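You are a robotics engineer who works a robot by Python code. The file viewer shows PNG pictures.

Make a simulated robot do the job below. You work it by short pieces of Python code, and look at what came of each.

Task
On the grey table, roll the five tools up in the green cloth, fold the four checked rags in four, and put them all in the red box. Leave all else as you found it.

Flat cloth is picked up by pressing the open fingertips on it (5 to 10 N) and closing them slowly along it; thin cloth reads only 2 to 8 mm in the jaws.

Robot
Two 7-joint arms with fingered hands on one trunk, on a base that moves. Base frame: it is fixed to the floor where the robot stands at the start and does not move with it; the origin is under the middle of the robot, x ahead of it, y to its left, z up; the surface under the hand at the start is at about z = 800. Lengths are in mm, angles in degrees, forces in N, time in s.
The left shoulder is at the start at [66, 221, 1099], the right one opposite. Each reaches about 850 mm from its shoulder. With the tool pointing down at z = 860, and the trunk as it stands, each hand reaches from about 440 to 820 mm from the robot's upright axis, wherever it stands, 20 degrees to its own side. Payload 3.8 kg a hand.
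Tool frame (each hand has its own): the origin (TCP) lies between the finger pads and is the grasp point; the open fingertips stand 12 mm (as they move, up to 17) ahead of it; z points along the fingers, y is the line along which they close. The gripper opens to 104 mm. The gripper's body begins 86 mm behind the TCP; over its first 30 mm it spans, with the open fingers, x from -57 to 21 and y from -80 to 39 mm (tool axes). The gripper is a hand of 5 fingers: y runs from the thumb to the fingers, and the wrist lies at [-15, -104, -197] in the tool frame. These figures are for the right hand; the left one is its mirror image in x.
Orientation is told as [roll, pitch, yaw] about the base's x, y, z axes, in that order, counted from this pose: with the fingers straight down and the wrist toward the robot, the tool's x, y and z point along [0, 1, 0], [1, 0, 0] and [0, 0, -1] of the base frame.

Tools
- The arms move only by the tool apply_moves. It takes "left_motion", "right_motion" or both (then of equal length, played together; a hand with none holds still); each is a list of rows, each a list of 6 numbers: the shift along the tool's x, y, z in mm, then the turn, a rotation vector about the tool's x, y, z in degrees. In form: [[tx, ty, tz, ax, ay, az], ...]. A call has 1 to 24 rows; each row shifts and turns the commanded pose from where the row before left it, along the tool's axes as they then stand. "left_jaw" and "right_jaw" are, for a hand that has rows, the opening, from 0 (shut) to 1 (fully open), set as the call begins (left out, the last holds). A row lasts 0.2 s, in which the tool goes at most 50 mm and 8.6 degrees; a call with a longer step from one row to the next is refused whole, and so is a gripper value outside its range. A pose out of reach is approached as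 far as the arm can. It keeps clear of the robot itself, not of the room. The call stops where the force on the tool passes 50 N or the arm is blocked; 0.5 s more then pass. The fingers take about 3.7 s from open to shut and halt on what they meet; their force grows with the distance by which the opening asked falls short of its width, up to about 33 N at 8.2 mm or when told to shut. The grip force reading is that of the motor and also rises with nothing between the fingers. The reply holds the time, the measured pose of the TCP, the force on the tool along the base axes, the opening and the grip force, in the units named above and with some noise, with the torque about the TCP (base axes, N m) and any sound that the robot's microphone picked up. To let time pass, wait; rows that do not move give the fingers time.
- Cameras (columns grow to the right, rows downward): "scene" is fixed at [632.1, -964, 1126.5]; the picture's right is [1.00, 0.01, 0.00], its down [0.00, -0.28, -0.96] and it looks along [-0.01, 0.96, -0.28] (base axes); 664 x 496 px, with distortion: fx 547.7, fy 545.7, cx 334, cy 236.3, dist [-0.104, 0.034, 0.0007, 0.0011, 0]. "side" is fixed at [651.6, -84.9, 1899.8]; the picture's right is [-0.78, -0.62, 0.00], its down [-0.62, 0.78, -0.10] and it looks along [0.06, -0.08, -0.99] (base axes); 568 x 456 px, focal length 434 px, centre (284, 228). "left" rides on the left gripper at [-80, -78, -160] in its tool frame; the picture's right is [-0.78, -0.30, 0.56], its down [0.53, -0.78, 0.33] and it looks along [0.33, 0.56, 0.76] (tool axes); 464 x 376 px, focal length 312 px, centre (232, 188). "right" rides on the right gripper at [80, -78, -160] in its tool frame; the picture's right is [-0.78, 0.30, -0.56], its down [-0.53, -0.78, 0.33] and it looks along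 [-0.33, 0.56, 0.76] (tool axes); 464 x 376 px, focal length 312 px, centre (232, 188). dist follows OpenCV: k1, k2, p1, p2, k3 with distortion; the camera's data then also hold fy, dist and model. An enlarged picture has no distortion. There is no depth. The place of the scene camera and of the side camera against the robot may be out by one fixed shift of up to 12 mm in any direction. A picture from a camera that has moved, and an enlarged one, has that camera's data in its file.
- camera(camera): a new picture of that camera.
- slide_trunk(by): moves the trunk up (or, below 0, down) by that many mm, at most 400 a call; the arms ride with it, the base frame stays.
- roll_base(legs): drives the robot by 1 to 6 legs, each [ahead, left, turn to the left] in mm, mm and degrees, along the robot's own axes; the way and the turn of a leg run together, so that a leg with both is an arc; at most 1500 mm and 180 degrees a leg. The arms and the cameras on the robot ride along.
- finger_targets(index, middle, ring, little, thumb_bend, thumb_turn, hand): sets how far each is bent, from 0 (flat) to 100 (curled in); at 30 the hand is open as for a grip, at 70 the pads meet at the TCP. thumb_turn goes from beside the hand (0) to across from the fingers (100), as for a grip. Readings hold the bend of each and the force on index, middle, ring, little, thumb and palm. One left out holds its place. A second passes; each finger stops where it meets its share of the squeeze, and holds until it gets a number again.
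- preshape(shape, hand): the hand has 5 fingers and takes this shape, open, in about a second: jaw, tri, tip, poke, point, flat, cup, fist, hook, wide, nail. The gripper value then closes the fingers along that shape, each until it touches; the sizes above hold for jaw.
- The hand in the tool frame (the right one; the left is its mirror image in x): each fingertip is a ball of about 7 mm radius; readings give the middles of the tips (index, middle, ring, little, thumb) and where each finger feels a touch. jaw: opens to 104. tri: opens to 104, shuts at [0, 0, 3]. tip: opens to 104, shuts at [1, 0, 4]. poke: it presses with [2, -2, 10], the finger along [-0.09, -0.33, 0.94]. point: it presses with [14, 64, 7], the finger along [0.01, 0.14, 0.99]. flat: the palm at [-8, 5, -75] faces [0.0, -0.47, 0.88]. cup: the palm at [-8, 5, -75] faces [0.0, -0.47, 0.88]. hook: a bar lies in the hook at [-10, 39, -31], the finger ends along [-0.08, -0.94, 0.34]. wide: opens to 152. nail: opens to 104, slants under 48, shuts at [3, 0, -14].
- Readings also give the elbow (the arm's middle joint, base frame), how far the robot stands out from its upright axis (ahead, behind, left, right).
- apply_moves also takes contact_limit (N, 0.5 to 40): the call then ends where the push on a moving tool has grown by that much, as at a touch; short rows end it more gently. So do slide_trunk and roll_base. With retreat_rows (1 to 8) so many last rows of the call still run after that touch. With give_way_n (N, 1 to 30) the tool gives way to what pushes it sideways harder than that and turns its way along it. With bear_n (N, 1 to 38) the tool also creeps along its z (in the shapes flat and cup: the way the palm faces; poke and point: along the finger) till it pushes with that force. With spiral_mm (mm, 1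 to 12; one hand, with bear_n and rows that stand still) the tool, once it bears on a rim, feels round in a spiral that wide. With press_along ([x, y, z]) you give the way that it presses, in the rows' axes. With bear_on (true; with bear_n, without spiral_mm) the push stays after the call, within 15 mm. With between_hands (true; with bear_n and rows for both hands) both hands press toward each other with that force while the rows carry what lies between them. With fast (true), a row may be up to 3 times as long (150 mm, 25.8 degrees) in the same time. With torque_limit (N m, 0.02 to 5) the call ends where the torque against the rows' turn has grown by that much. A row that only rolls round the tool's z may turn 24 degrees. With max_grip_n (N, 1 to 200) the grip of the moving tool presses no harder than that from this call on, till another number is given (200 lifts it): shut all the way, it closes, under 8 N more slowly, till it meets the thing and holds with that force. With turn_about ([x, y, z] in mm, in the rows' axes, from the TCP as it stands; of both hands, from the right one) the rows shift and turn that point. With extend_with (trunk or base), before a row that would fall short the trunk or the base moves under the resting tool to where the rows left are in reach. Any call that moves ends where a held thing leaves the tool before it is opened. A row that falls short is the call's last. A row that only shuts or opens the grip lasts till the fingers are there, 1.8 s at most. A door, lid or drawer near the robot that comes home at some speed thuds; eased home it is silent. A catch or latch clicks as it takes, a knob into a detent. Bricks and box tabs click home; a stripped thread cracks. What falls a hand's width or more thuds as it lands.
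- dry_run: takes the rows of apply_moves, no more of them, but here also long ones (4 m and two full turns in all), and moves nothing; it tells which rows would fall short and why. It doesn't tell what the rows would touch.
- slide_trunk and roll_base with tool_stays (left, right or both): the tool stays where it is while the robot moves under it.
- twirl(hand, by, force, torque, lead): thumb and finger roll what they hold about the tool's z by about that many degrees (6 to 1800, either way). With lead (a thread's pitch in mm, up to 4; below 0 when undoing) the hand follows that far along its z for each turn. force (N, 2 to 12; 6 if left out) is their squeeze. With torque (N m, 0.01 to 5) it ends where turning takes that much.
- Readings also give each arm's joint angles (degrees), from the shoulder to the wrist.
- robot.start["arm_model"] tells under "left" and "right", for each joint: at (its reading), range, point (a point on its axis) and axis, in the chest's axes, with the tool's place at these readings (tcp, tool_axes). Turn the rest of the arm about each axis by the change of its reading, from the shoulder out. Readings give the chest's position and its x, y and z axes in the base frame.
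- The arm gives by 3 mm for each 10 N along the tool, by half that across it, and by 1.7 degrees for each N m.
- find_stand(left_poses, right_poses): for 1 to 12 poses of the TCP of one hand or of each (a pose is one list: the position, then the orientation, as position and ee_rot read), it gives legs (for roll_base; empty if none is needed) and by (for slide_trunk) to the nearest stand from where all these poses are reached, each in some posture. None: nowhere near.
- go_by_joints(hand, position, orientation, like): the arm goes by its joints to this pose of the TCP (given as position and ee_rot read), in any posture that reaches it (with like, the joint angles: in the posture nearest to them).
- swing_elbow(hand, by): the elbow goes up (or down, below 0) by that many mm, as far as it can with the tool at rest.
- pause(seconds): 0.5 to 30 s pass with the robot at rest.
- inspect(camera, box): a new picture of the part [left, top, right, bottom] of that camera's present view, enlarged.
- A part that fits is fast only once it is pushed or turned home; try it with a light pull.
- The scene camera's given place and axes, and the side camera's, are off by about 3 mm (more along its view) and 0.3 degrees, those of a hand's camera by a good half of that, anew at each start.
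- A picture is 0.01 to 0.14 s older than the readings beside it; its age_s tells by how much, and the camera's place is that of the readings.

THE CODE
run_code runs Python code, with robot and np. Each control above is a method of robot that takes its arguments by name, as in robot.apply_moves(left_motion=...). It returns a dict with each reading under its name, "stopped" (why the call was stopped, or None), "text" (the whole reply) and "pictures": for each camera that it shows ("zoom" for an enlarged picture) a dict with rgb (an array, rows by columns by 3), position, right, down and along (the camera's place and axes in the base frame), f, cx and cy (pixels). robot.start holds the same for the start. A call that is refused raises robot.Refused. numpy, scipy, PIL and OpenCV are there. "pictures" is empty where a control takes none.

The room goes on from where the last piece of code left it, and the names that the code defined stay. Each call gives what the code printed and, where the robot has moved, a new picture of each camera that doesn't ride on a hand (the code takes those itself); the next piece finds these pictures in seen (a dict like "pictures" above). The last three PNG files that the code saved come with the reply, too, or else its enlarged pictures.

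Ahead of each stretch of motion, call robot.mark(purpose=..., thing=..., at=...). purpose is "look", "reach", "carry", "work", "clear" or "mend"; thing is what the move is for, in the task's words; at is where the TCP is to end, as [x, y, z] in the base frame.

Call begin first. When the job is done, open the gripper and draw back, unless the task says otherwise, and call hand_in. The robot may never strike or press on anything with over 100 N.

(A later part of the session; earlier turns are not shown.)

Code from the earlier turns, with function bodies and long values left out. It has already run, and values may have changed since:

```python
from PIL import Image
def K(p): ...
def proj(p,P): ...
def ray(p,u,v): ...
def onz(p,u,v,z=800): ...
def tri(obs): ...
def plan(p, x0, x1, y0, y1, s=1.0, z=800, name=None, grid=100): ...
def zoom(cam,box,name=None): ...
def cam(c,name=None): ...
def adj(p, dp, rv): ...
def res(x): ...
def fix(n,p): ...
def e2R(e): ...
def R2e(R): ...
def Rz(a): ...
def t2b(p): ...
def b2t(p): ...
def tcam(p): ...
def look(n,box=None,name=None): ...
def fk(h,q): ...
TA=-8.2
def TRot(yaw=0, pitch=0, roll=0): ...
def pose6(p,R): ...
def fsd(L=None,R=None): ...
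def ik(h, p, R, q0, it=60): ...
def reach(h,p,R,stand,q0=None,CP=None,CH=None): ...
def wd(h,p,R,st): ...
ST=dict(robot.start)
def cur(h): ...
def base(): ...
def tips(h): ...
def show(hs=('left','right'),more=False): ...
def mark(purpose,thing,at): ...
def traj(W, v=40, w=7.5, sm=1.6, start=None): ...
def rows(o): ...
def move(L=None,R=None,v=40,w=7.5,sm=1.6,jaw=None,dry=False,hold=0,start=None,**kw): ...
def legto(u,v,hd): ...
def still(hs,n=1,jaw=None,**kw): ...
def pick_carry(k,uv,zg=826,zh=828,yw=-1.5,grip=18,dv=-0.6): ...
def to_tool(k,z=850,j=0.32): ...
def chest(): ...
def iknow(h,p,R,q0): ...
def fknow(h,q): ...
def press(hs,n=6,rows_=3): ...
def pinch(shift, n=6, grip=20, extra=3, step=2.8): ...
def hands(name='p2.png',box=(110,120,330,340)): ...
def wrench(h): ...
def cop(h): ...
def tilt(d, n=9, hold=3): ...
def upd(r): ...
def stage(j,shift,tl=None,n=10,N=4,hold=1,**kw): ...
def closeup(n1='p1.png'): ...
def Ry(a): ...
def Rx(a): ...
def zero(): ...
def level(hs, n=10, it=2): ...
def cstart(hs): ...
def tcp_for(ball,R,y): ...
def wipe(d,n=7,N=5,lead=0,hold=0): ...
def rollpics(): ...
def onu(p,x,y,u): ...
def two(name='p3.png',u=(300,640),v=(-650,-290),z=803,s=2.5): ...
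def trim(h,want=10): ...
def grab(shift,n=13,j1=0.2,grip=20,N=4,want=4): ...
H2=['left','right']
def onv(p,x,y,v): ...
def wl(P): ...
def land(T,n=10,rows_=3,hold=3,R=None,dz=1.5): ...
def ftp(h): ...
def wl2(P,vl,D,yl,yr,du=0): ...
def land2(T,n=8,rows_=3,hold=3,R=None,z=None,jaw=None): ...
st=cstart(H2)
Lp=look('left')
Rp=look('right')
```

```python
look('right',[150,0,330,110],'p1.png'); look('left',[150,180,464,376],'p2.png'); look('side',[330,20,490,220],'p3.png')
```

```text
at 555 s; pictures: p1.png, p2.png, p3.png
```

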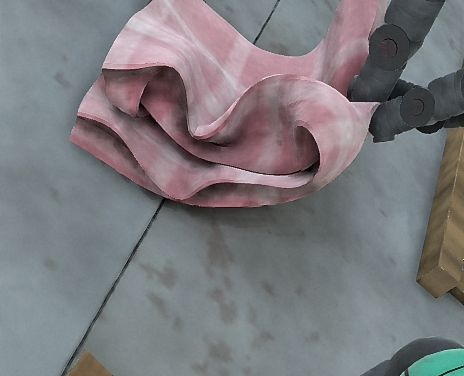

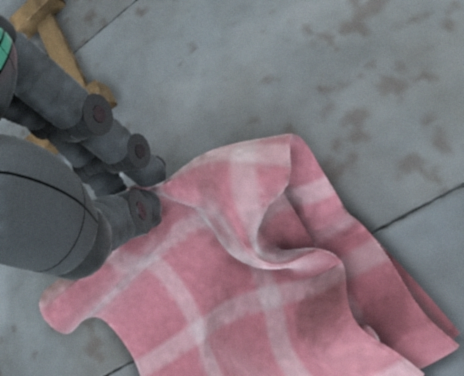

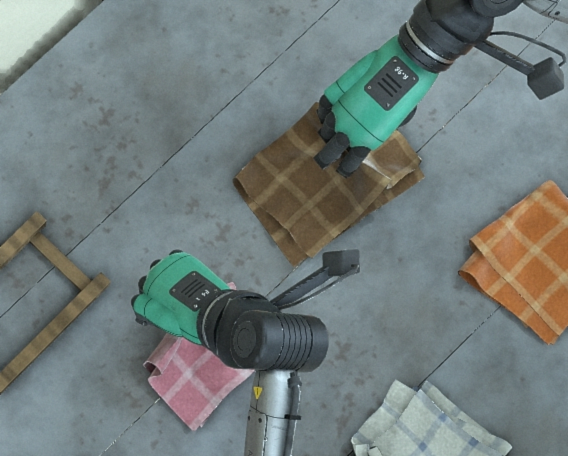

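```python
r=move(L=[([708,-313,905],TRot(-3,0))],R=[([722,-567,905],None)],v=16)
show(H2)
look('right',[130,0,330,130],'p1.png'); look('left',[150,180,464,376],'p2.png'); look('side',[330,20,490,220],'p3.png')
```

```text
t 556.4 stopped None base [ 132.4 -477.3    0.1] chest [ 158.4 -478.8 1107. ]
  left [ 707.9 -312.8  904.9] rpy [ 0.  0. -3.] F [-0.4  0.5  0.4] T [-0.05, 0.0, -0.03] gap 0.0 grip 20.5 ff [0.0, 0.1, 0.0, 0.0, 0.0, 0.0]
  right [ 722.1 -567.4  904.6] rpy [ 0.  -0.4 90.2] F [-0.4 -0.3 -0.7] T [0.06, -0.03, -0.04] gap 5.9 grip 20.2 ff [0.0, 0.0, 0.0, 0.1, 0.1, 0.0]
at 556 s; pictures: scene, side, p1.png, p2.png, p3.png
```

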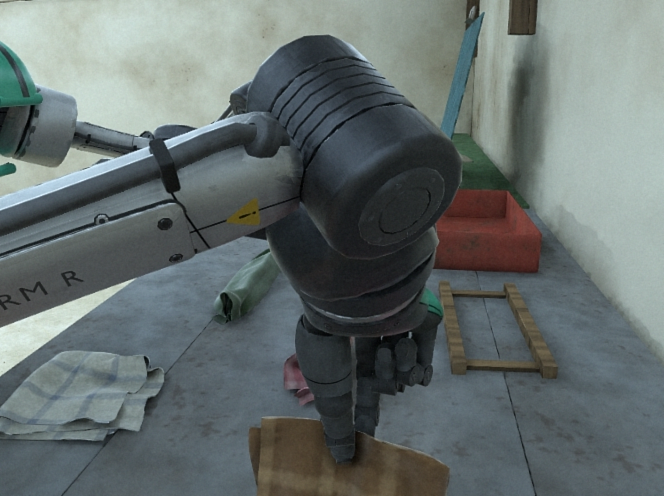

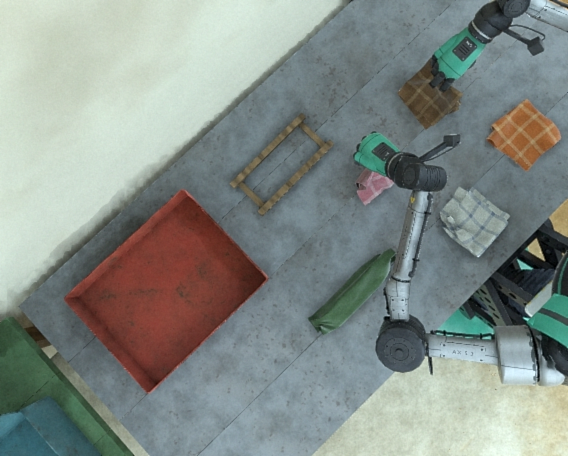

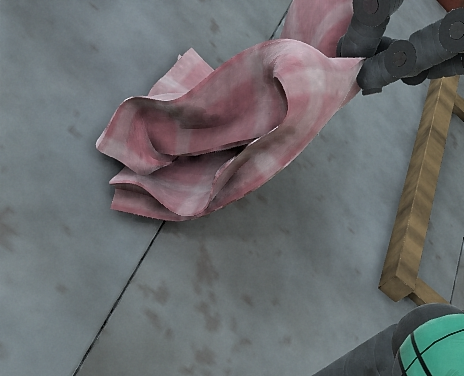

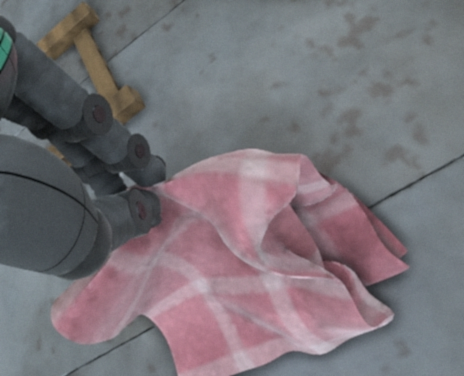

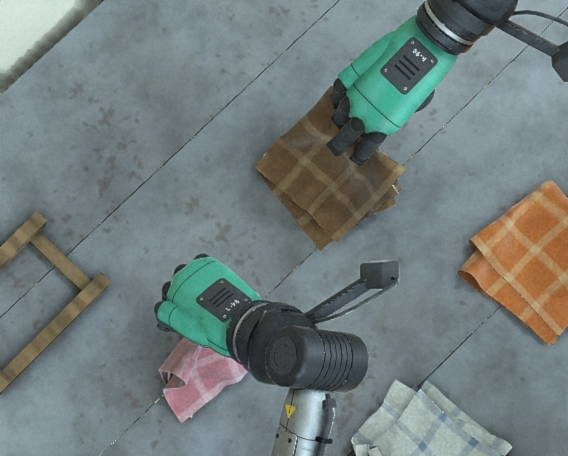

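```python
r=move(L=[([690,-313,972],TRot(-3,0))],R=[([715,-567,972],TRot(85,0))],v=20,hold=1)
show(H2)
look('right',[100,0,330,150],'p1.png'); look('left',[150,150,464,376],'p2.png'); look('scene',[200,250,500,496],'p3.png')
```

```text
t 558.0 stopped None base [ 132.4 -477.4    0.1] chest [ 158.4 -478.8 1107.4]
  left [ 689.8 -313.2  972.3] rpy [ 0.  -0.1 -3. ] F [-0.2  0.6  0.5] T [-0.07, 0.02, -0.03] gap 0.0 grip 19.9 ff [0.0, 0.0, 0.0, 0.1, 0.0, 0.0]
  right [ 715.  -567.5  971.9] rpy [-0.1  0.1 84.8] F [-0.4 -0.1 -0.5] T [0.02, -0.03, -0.03] gap 5.9 grip 19.7 ff [0.1, 0.1, 0.1, 0.0, 0.1, 0.0]
at 560 s; pictures: scene, side, p1.png, p2.png, p3.png
```

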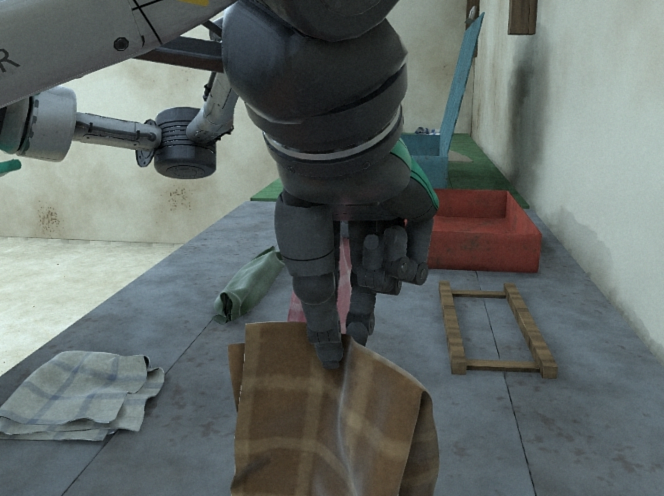

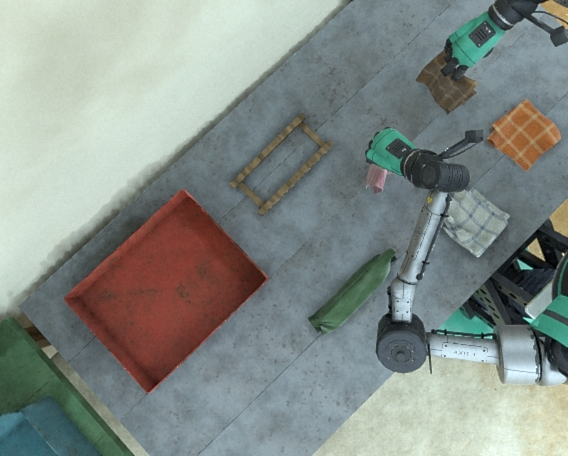

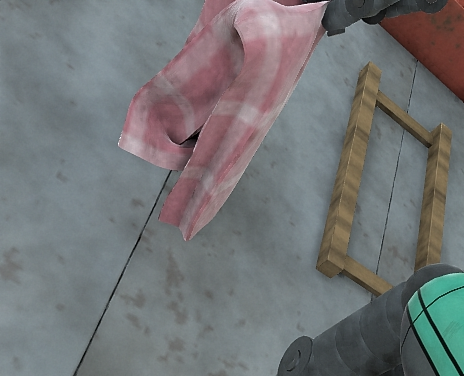

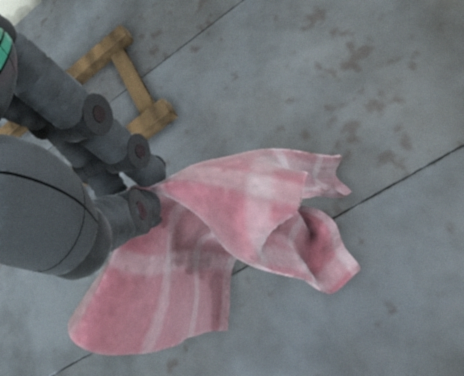

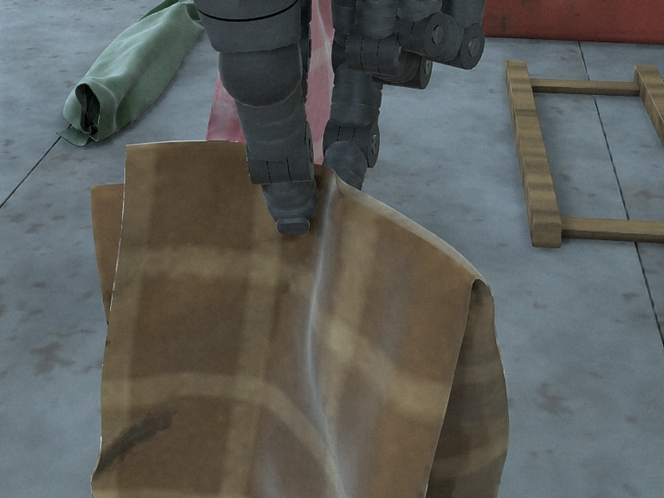

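```python
S=look('side',[50,175,290,405],'p1.png')
Sc=look('scene',[350,170,560,290],'p2.png')
Sf=look('side'); plan(Sf,200,1100,-100,800,1.0,z=802,name='p3.png',grid=50)
print(S['position'],Sc['position'])
```

```text
[ 652.7   16.4 1896.4] [ 758.1 -857.4 1121.1]
at 560 s; pictures: p1.png, p2.png, p3.png
```

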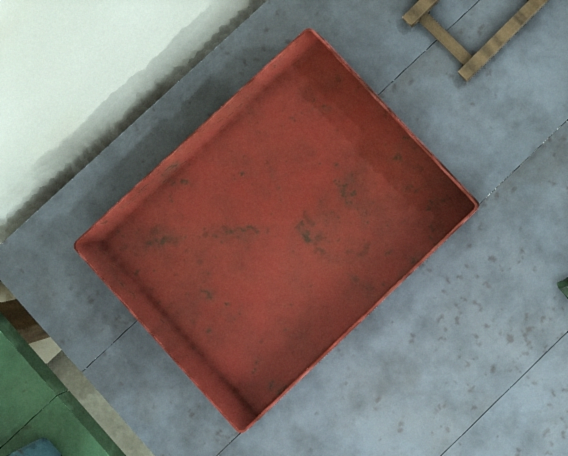

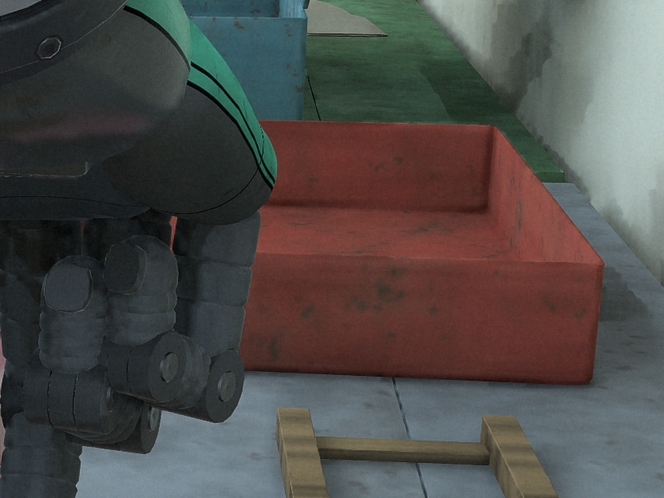

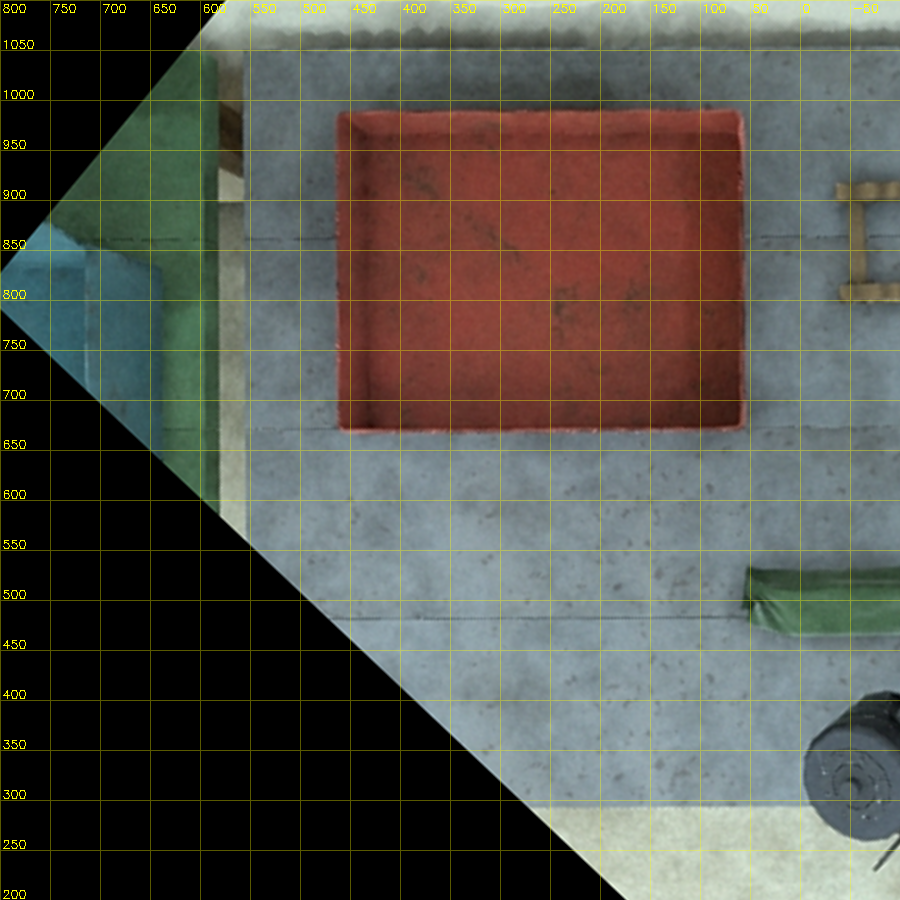

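```python
print('rim far right',tri([(S,310,28),(Sc,604,265)]))
print('rim far left',tri([(S,74,246),(Sc,496,126)]))
print('floor far left',tri([(S,101,250),(Sc,488,208)]))
print('foot far right',onz(Sc,592,383,802))
for z in (870,878):
    print(z,[onz(S,*p,z).round(0).tolist() for p in [(310,28),(74,246),(241,433),(480,205)]])
print({k:v for k,v in ST.items() if 'stand' in k or 'out' in k})
print(list(ST.keys()))
```

```text
rim far right (array([966.3,  57. , 872. ]), [array([-0.6, -0.9]), array([-2.5,  0.5])])
rim far left (array([964.7, 433. , 873.5]), [array([-1.3, -1.5]), array([-3.1,  0.6])])
floor far left (array([961.1, 437.9, 808.8]), [array([-3.2, -3.7]), array([-8.2,  1.3])])
foot far right [970.2  67.4 802. ]
870 [[966.0, 57.0, 870.0], [963.0, 434.0, 870.0], [668.0, 433.0, 870.0], [669.0, 53.0, 870.0]]
878 [[963.0, 57.0, 878.0], [961.0, 431.0, 878.0], [668.0, 430.0, 878.0], [669.0, 53.0, 878.0]]
{'stands out': [650.0, 360.0, 500.0, 430.0], "right joints allow a turn about the tool's z of": [210.0, -50.0], 'right hand out of reach, approached as far as the arm can': 'row 3 (row 3: the arm is stretched; short by 6.0 mm and 0.0 degrees)', "left joints allow a turn about the tool's z of": [170.0, -150.0]}
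['stopped', 'text', 't', 'left_position', 'left_ee_rot', 'left_contact_force', 'left_torque', 'left_finger_gap', 'left_gripper_force', 'left_shape', 'left_bend', 'left_finger forces', 'left_fingertips', 'left_joint angles', 'left_elbow', 'right_position', 'right_ee_rot', 'right_contact_force', 'right_torque', 'right_finger_gap', 'right_gripper_force', 'right_shape', 'right_bend', 'right_finger forces', 'right_fingertips', 'right_joint angles', 'right_elbow', 'trunk travel left (down, up)', 'robot x, y, heading', 'stands out', 'chest position', 'chest axes', 'pictures', 'arm_model', "right joints allow a turn about the tool's z of", 'stopped in row 6 (right hand)', 'stopped in row 4 (right hand)', 'right hand out of reach, approached as far as the arm can', "left joints allow a turn about the tool's z of", 'stopped in row 4 (left hand)', 'stopped in row 3 (right hand)', 'taken', 'stopped in row 5 (left hand)', 'stopped in row 1 (left hand)']
at 560 s; pictures: none, as the robot has not moved
```

```python
Lz=look('left',[150,150,464,376],'p1.png'); Rz_=look('right',[100,0,330,150]); Sz=look('side',[340,130,420,210],'p2.png')
print('left wing top',[onz(Lz,72,335,z).round(0).tolist() for z in (930,945)])
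for nm,p in [('left wing bottom',(228,328)),('right near bottom',(335,292)),('right near bottom2',(360,268)),('right far bottom',(350,193))]:
    print(nm,[onz(Lz,*p,z).round(0).tolist() for z in (820,835)])
print(tri([(Lz,360,268),(Rz_,119,145)]),tri([(Lz,350,193),(Rz_,160,220)]),tri([(Lz,342,155),(Rz_,186,240)]))
Rf=look('right',[0,120,330,376],'p3.png')
```

```text
left wing top [[661.0, -233.0, 930.0], [657.0, -244.0, 945.0]]
left wing bottom [[645.0, -268.0, 820.0], [643.0, -273.0, 835.0]]
right near bottom [[636.0, -338.0, 820.0], [635.0, -340.0, 835.0]]
right near bottom2 [[641.0, -357.0, 820.0], [640.0, -359.0, 835.0]]
right far bottom [[680.0, -377.0, 820.0], [676.0, -378.0, 835.0]]
(array([ 636.4, -361.2,  855.7]), [array([1.8, 2.3]), array([2.1, 1.1])]) (array([ 675.6, -378. ,  839.7]), [array([-0.4, -0.5]), array([-0.6, -0.2])]) (array([ 693.4, -387.1,  847.7]), [array([0.2, 0.3]), array([0.3, 0.1])])
at 560 s; pictures: p1.png, p2.png, p3.png
```

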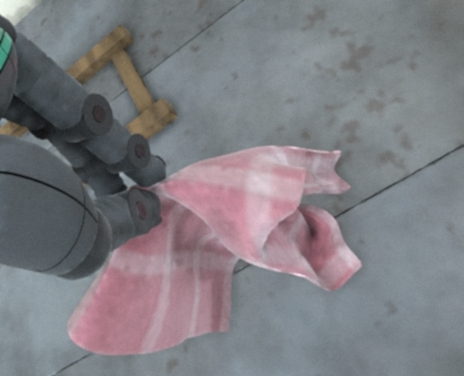

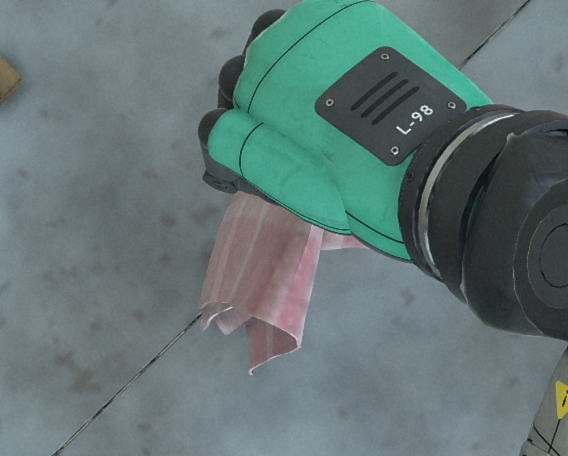

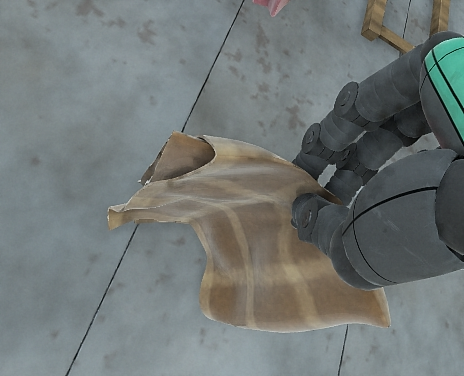

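```python
print(ST['trunk travel left (down, up)'])
def bpose(p,R):
    Rb=Rz(TA)@R
    return [float(x) for x in t2b(p)],Rb
print(TA)
for uu in (860,890,920):
    t=move(L=[([uu,-290,830],Ry(14)@TRot(0,0))],dry=True)
    print(t[:600]); print()
```

```text
[-182.0, 274.0]
-8.2
8 rows: ['every row is in reach']
every row is in reach
left fingertips at the last pose, as now bent (base frame): [[807.0, -420.0, 827.0], [809.0, -401.0, 827.0], [825.0, -387.0, 895.0], [826.0, -375.0, 900.0], [798.0, -410.0, 830.0]]

8 rows: ['left hand would fall short: row 7, 8 (row 7: the arm is stretched; short by 5.0 mm and 0.0 degrees; the last pose is in reach with the trunk moved by -50.0 mm; with extend_with the robot looks for a place from which the rows are in reach)']
left hand would fall short: row 7, 8 (row 7: the arm is stretched; short by 5.0 mm and 0.0 degrees; the last pose is in reach with the trunk moved by -50.0 mm; with extend_with the robot looks for a place from which the rows are in reach)
left fingertips at the last pose, as now bent (base frame): [[837.0, -424.0, 827.0], [839.0, -405.0, 827.0], [855.0, -391.0, 895.0], [856.0, -379.0, 900.0], [827.0, -415.0, 830.0]]

9 rows: ['left hand would fall short: row 7, 8, 9 (row 7: the arm is stretched; short by 3.0 mm and 0.0 degrees; the last pose is in reach with the trunk moved by -150.0 mm; with extend_with the robot looks for a place from which the rows are in reach)']
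left hand would fall short: row 7, 8, 9 (row 7: the arm is stretched; short by 3.0 mm and 0.0 degrees; the last pose is in reach with the trunk moved by -150.0 mm; with extend_with the robot looks for a place from which the rows are in reach)
left fingertips at the last pose, as now bent (base frame): [[866.0, -428.0, 827.0], [868.0, -409.0, 827.0], [885.0, -395.0, 895.0], [886.0, -383.0, 900.0], [857.0, -419.0, 830.0]]
at 560 s; pictures: scene, side
```

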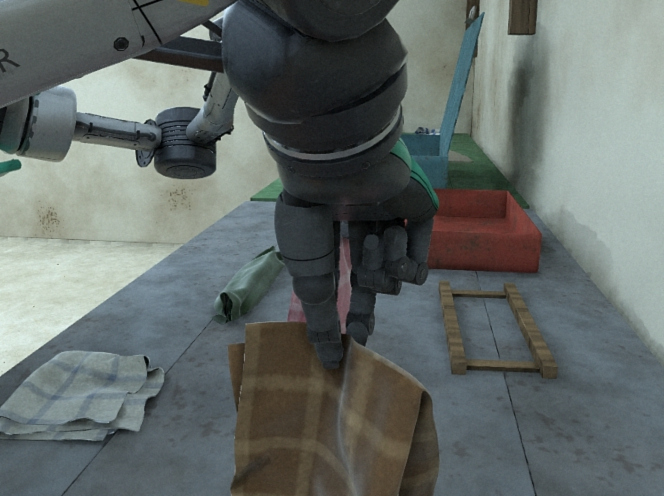

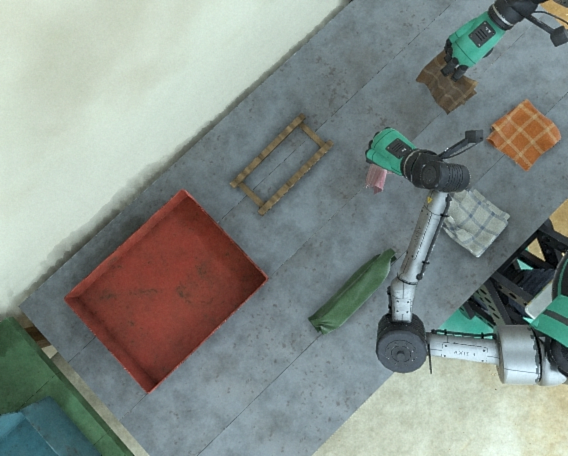

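```python
BS=(148,135,5.0)
def via(p,R,bs):   # pose that will be (p,R) once the base stands at bs
    b=base(); T=Rz(b[2]-bs[2]); return T@(np.array(p,float)-[bs[0],bs[1],0])+[b[0],b[1],0], T@R
pl=via([736,385,1045],TRot(0,0),BS); pr=via([736,150,1045],TRot(0,0),BS)
print(pl[0],pr[0],legto(*BS))
Lw=[(pl[0],pl[1])]; Rw=[([718,-548,1015],TRot(45,0)),(pr[0],pr[1])]
Lw=[([712,-295,1012],TRot(-4,0))]+Lw
t=move(L=Lw,R=Rw,dry=True)
if 'every row' in t:
    mark('carry','brown and pink checked rags',[736,150,1045])
    r=move(L=Lw,R=Rw,w=7)
    show(H2)
    if not r['stopped']:
        r=upd(robot.roll_base(legs=[legto(*BS)])); print(r['stopped']); show(H2,True)
Lp=look('left');Rp=look('right');Image.fromarray(np.hstack([Lp['rgb'],Rp['rgb']])).save('p1.png')
look('scene',[300,100,560,300],'p2.png')
```

```text
[ 739.6 -278.5 1045. ] [ 719.6 -512.7 1045. ] [42.8, 611.3, 4.9]
14 rows: ['every row is in reach']
t 563.5 stopped None base [ 132.4 -477.4    0.1] chest [ 158.6 -478.9 1106.8]
  left [ 740.1 -279.  1044.1] rpy [-0.1 -0.3 -4.6] F [-0.5  0.3  0.5] T [-0.03, -0.0, -0.01] gap 0.0 grip 20.0 ff [0.0, 0.0, 0.0, 0.1, 0.1, 0.0]
  right [ 720.3 -512.5 1045. ] rpy [ 0.   0.  -5.2] F [-0.6  0.  -0.6] T [-0.01, -0.1, -0.01] gap 5.3 grip 20.7 ff [0.0, 0.0, 0.0, 0.0, 0.0, 0.1]
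None
t 567.8 stopped None base [153.1 125.5   4.1] chest [ 178.8  126.8 1106.8]
  left [ 743.2  370.4 1044.1] rpy [-0.1 -0.3 -0.2] F [-0.6  0.7  0.7] T [-0.08, -0.03, -0.03] gap 0.0 grip 20.0 ff [0.0, 0.0, 0.0, 0.0, 0.0, 0.0]
    tips [[-9.6, -1.5, 2.7], [8.6, -2.3, 3.6], [24.7, -4.2, -66.1], [37.2, -6.3, -71.2], [-2.0, -12.2, 3.0]] q [86.4, 42.4, -45.9, 95.9, 56.8, -94.4, 33.6] elbow [ 415.1  546.7 1059.9]
  right [ 741.1  135.5 1045.3] rpy [ 0.   0.1 -0.7] F [-0.2  0.2 -0.6] T [-0.02, -0.04, -0.01] gap 4.4 grip 19.7 ff [0.0, 0.1, 0.1, 0.0, 0.0, 0.1]
    tips [[8.1, 6.5, 2.2], [-10.3, 5.8, 2.9], [-24.3, -5.5, -64.0], [-37.4, -6.4, -70.2], [-0.2, -6.9, 1.5]] q [104.5, 23.7, -70.3, 91.1, 58.0, -97.2, 64.7] elbow [ 517.4 -163.  1125.1]
at 570 s; pictures: scene, side, p1.png, p2.png
```

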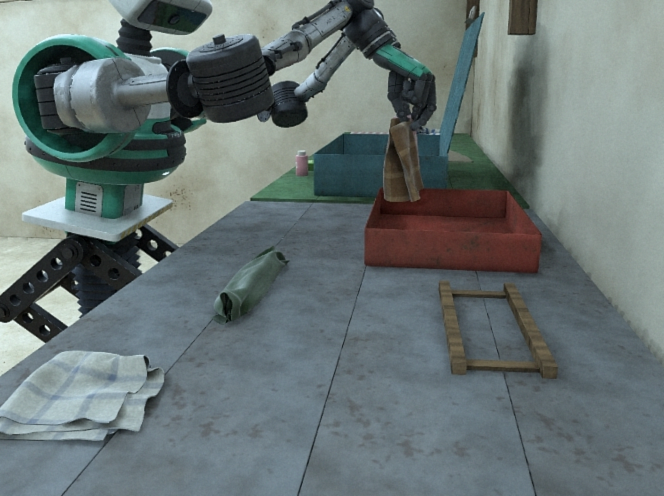

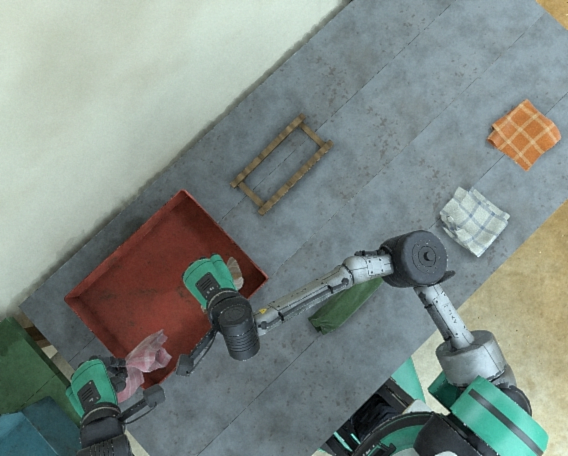

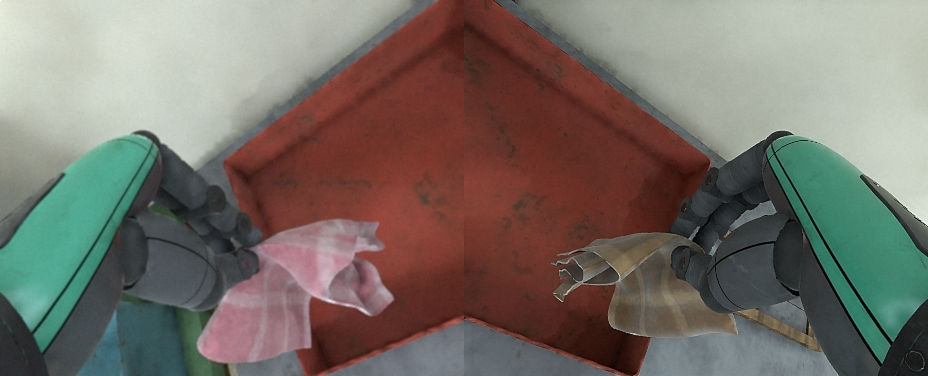

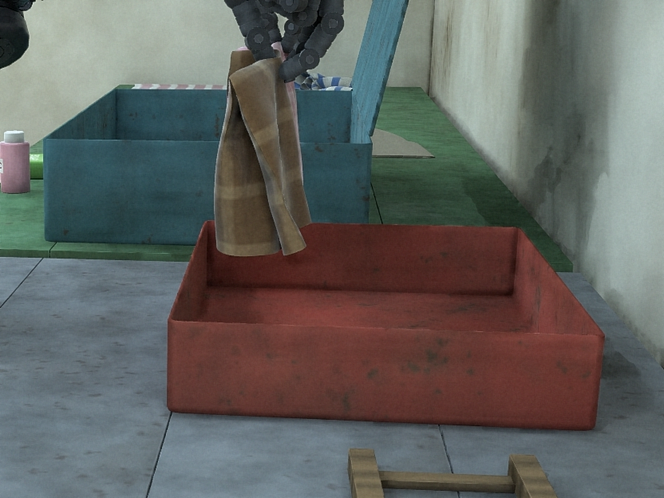

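```python
a=plan(Lp,640,1000,230,470,2,z=872,grid=20); b=plan(Rp,640,1000,20,260,2,z=872,grid=20)
Image.fromarray(np.hstack([a,b])).save('p1.png')
Sc=look('scene',[300,100,560,300])
for nm,p in [('near bottom',(217,252)),('far bottom',(305,245)),('mid bottom',(285,255)),('top near',(232,52))]:
    print(nm,[onv(Sc,*p,v).round(0).tolist() for v in (85,135)])
Rz_=look('right',[70,200,290,360],'p2.png')
def layR(v0,zf=0,ue=872,u0=722):
    return [([732,v0,1000+zf],TRot(0,0)),([u0,v0,962+zf],TRot(0,0)),([u0+8,v0,940+zf],Ry(3)@TRot(0,0)),([ue-44,v0,854+zf],Ry(9)@TRot(0,0)),([ue,v0,829+zf],Ry(12)@TRot(0,0))]
t=move(R=layR(150),dry=True)
```

```text
near bottom [[701.0, 85.0, 918.0], [698.0, 135.0, 907.0]]
far bottom [[764.0, 85.0, 924.0], [764.0, 135.0, 914.0]]
mid bottom [[750.0, 85.0, 917.0], [750.0, 135.0, 906.0]]
top near [[709.0, 85.0, 1059.0], [706.0, 135.0, 1056.0]]
9 rows: ['every row is in reach']
at 571 s; pictures: scene, side, p1.png, p2.png
```

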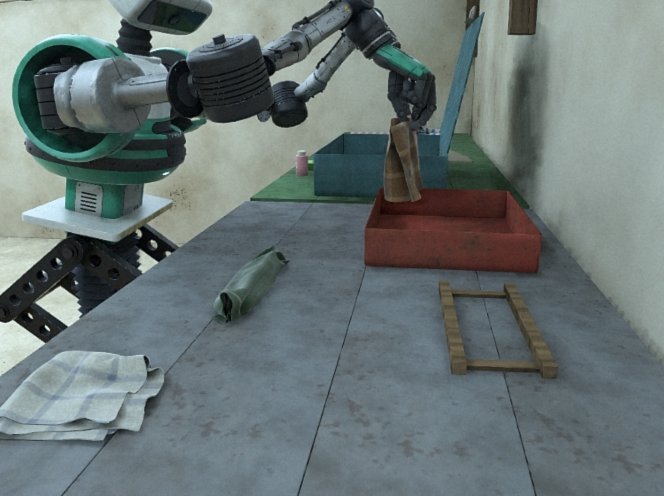

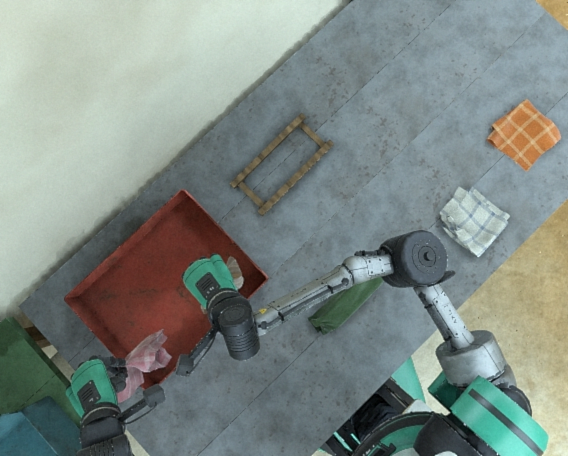

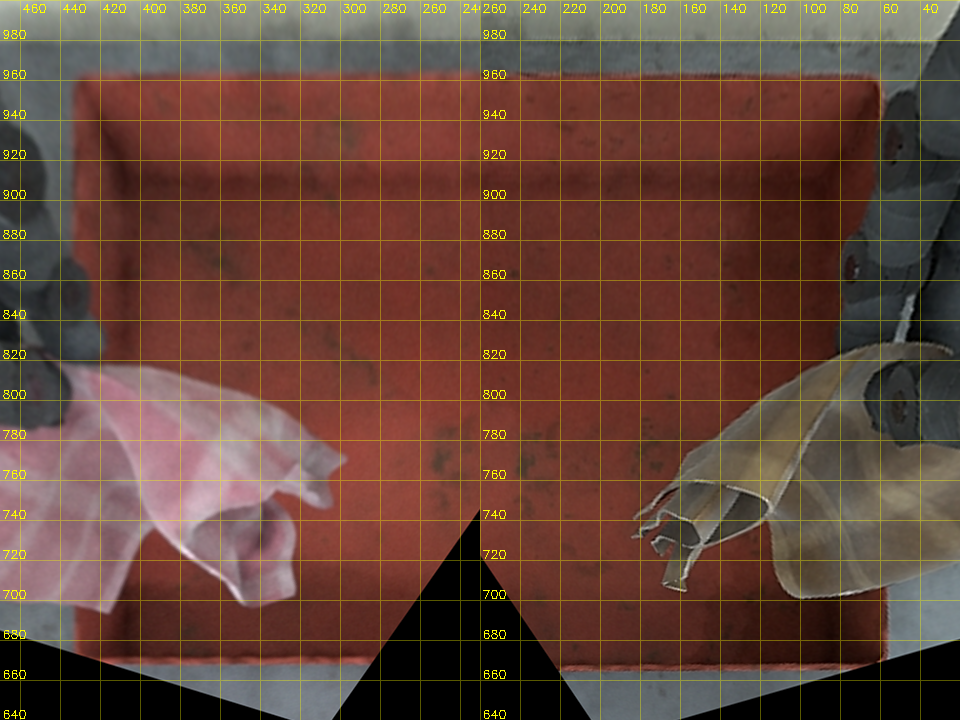

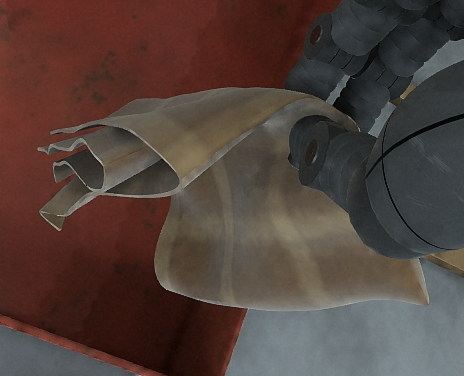

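```python
Rw=[([732,149,1002],TRot(0,0)),([724,152,962],TRot(0,0)),([731,152,939],Ry(3)@TRot(0,0)),([828,152,855],Ry(10)@TRot(0,0)),([870,152,830],Ry(13)@TRot(0,0))]
t=move(R=Rw,dry=True)
if 'every row' in t:
    mark('carry','brown checked rag',[870,152,830])
    r=move(R=Rw,v=24,hold=1)
    show(H2)
Lp=look('left');Rp=look('right');Image.fromarray(np.hstack([Lp['rgb'],Rp['rgb']])).save('p1.png')
plan(Lp,660,980,40,300,2.5,z=812,grid=20,name='p2.png')
look('side',[50,175,290,405],'p3.png')
```

```text
9 rows: ['every row is in reach']
t 574.3 stopped None base [153.  125.2   4.1] chest [ 179.   125.9 1107.4]
  left [ 743.3  369.1 1044. ] rpy [-0.1 -0.3 -0.2] F [-0.2  0.6  0.5] T [-0.07, 0.03, -0.04] gap 0.0 grip 20.0 ff [0.0, 0.1, 0.0, 0.1, 0.0, 0.0]
  right [869.4 150.2 829.1] rpy [-0.  13.  -0.2] F [-0.8 -0.2 -0.1] T [0.0, -0.1, -0.01] gap 4.3 grip 20.1 ff [0.1, 0.0, 0.0, 0.0, 0.1, 0.1]
at 575 s; pictures: scene, side, p1.png, p2.png, p3.png
```

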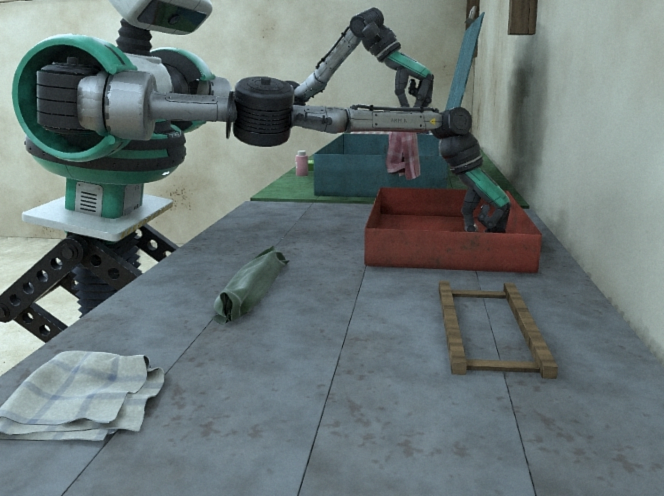

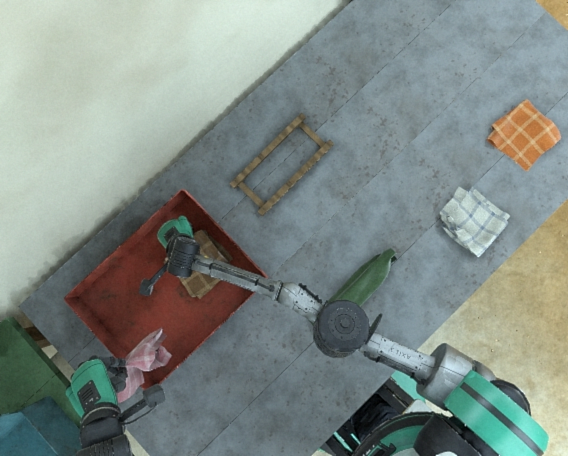

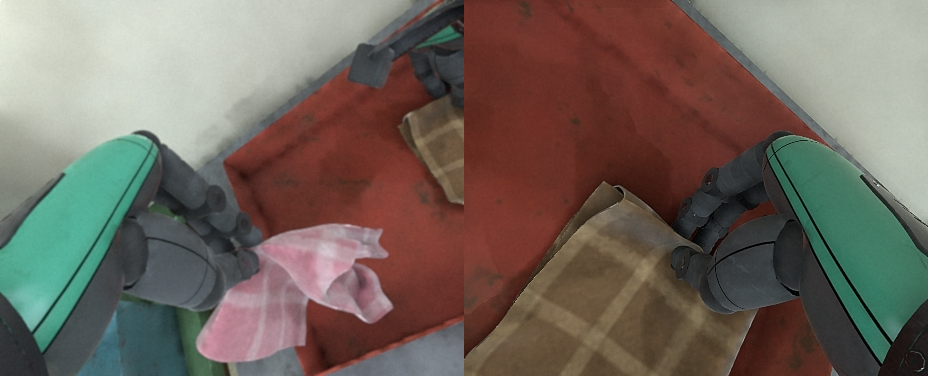

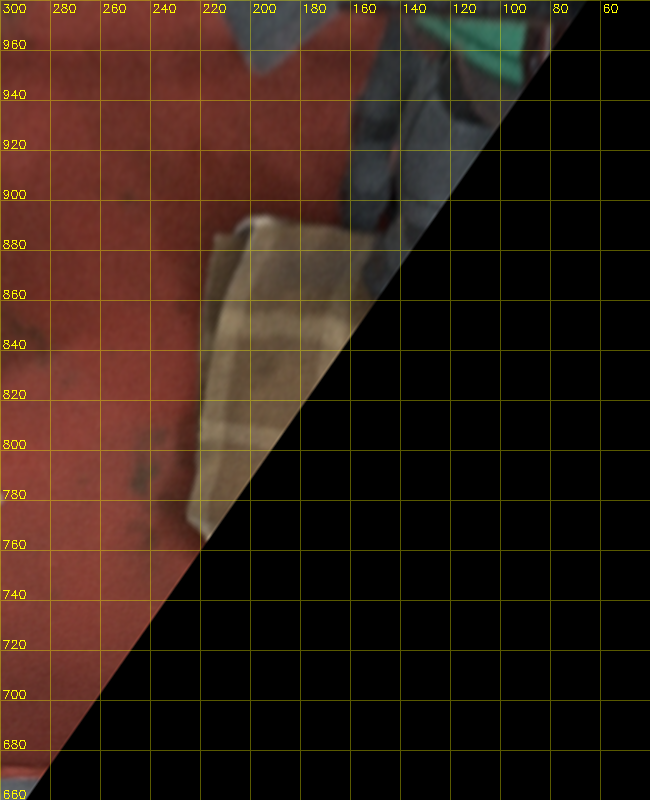

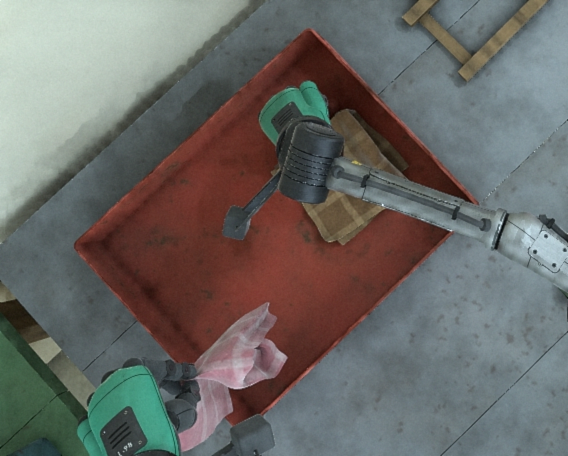

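```python
mark('clear','brown checked rag',[790,95,990])
r=move(R=[([870,150.3,832],None)],v=2,jaw=0.28,hold=1)
Rw=[([880,150,837],Ry(11)@TRot(0,0)),([886,150,856],Ry(8)@TRot(0,0)),([872,142,915],Ry(3)@TRot(0,0))]
t=move(R=Rw,dry=True)
if 'every row' in t:
    r=move(R=Rw,v=16)
show(H2)
Rp=look('right',name='p1.png')
plan(Rp,700,960,50,270,3,z=815,grid=20,name='p2.png')
```

```text
4 rows: ['every row is in reach']
t 579.7 stopped None base [153.  125.2   4.1] chest [ 178.9  125.8 1106.7]
  left [ 743.1  369.2 1044.2] rpy [-0.1 -0.3 -0.2] F [-0.3  0.7  0.5] T [-0.08, 0.01, -0.04] gap 0.0 grip 19.7 ff [0.1, 0.1, 0.0, 0.0, 0.0, 0.1]
  right [873.6 142.9 915.3] rpy [-0.1  2.7  0.1] F [-0.4 -0.4 -0.2] T [0.04, -0.06, 0.0] gap 28.9 grip 0.1 ff [0.0, 0.0, 0.0, 0.0, 0.0, 0.0]
at 580 s; pictures: scene, side, p1.png, p2.png
```

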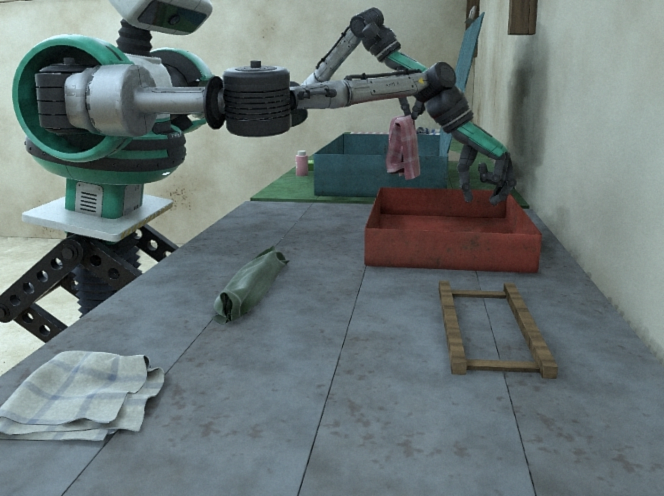

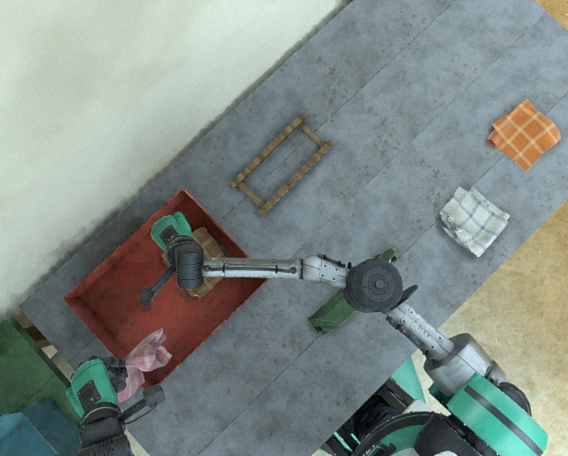

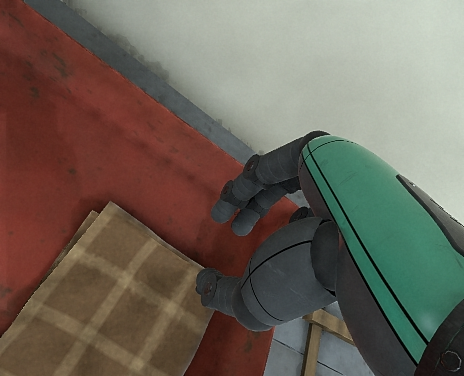

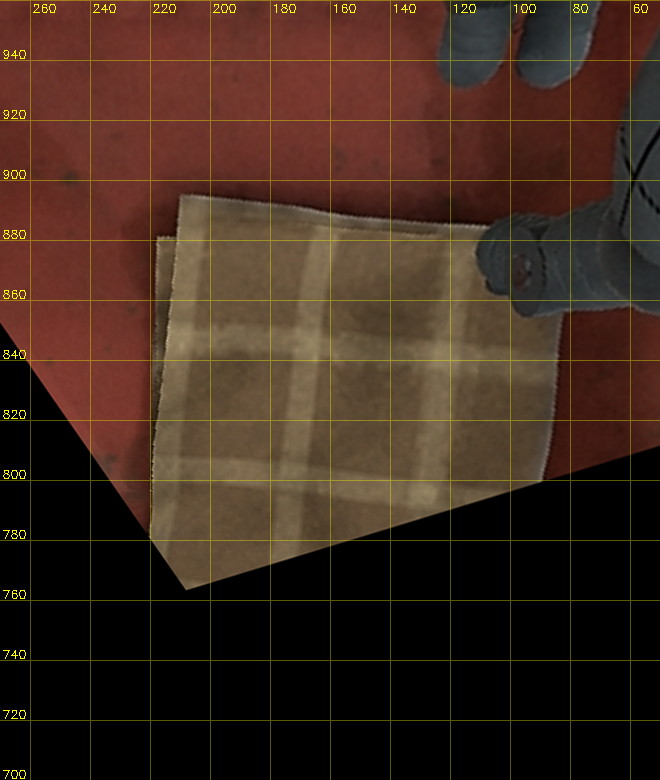

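```python
BN=(-60,-520,0.0)
pr=via([556,-670,945],TRot(0,0),BN); print(pr[0])
Lw=[([738,346,1000],TRot(0,0)),([726,340,958],TRot(0,0)),([730,340,934],Ry(3)@TRot(0,0)),([827,340,851],Ry(10)@TRot(0,0)),([869,340,826],Ry(13)@TRot(0,0))]
Rw=[([840,100,945],TRot(1,0)),(pr[0],pr[1])]
t=move(L=Lw,R=Rw,dry=True)
if 'every row' in t:
    mark('carry','pink checked rag',[869,340,826])
    r=move(L=Lw,R=Rw,v=24,hold=1)
    show(H2)
Lp=look('left');Rp=look('right');Image.fromarray(np.hstack([Lp['rgb'],Rp['rgb']])).save('p1.png')
plan(Lp,700,960,230,450,3,z=812,grid=20,name='p2.png')
look('side',[50,175,290,405],'p3.png')
```

```text
[778.2  19.6 945. ]
Traceback (most recent call last):
  File "code194", line 5, in <module>
    t=move(L=Lw,R=Rw,dry=True)
  File "code16", line 45, in move
    tr=traj(W,v,w,sm,start); rw={h:rows(tr[h])+[[0]*6]*hold for h in W}; N=len(next(iter(rw.values())))
  File "code16", line 30, in traj
    T.append(T[-1]+max(1e-3,*[max(np.linalg.norm(P[h][i+1]-P[h][i])/v[i],np.degrees(Rot.from_matrix(Q[h][i+1]@Q[h][i].T).magnitude())/w) for h in hs]))
                                                 ~~~~^^^^^
IndexError: list index out of range
at 580 s; pictures: none, as the robot has not moved
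```

```python
p0=cur('right')[0]; pe=pr[0]
Rw=[(p0+(pe-p0)*f+np.array([0,0,dz]),TRot(4.1*f,0)) for f,dz in [(0.28,14),(0.55,12),(0.68,9),(0.97,1),(1.0,0)]]
t=move(L=Lw,R=Rw,dry=True)
if 'every row' in t:
    mark('carry','pink checked rag',[869,340,826])
    r=move(L=Lw,R=Rw,v=24,hold=1)
    show(H2)
Lp=look('left');Rp=look('right');Image.fromarray(np.hstack([Lp['rgb'],Rp['rgb']])).save('p1.png')
plan(Lp,700,960,230,450,3,z=812,grid=20,name='p2.png')
look('side',[50,175,290,405],'p3.png')
```

```text
9 rows: ['every row is in reach']
t 583.6 stopped None base [153.  125.2   4.1] chest [ 179.   125.9 1106.5]
  left [868.6 339.3 826.4] rpy [-0.1 13.2 -0.1] F [0.  0.4 0.8] T [-0.07, 0.03, -0.01] gap 0.0 grip 19.7 ff [0.1, 0.0, 0.1, 0.0, 0.0, 0.0]
  right [778.3  19.5 945. ] rpy [0.  0.1 4.2] F [-0.8 -0.1 -0.3] T [0.0, -0.1, -0.02] gap 28.9 grip 0.1 ff [0.0, 0.1, 0.0, 0.0, 0.0, 0.0]
at 584 s; pictures: scene, side, p1.png, p2.png, p3.png
```

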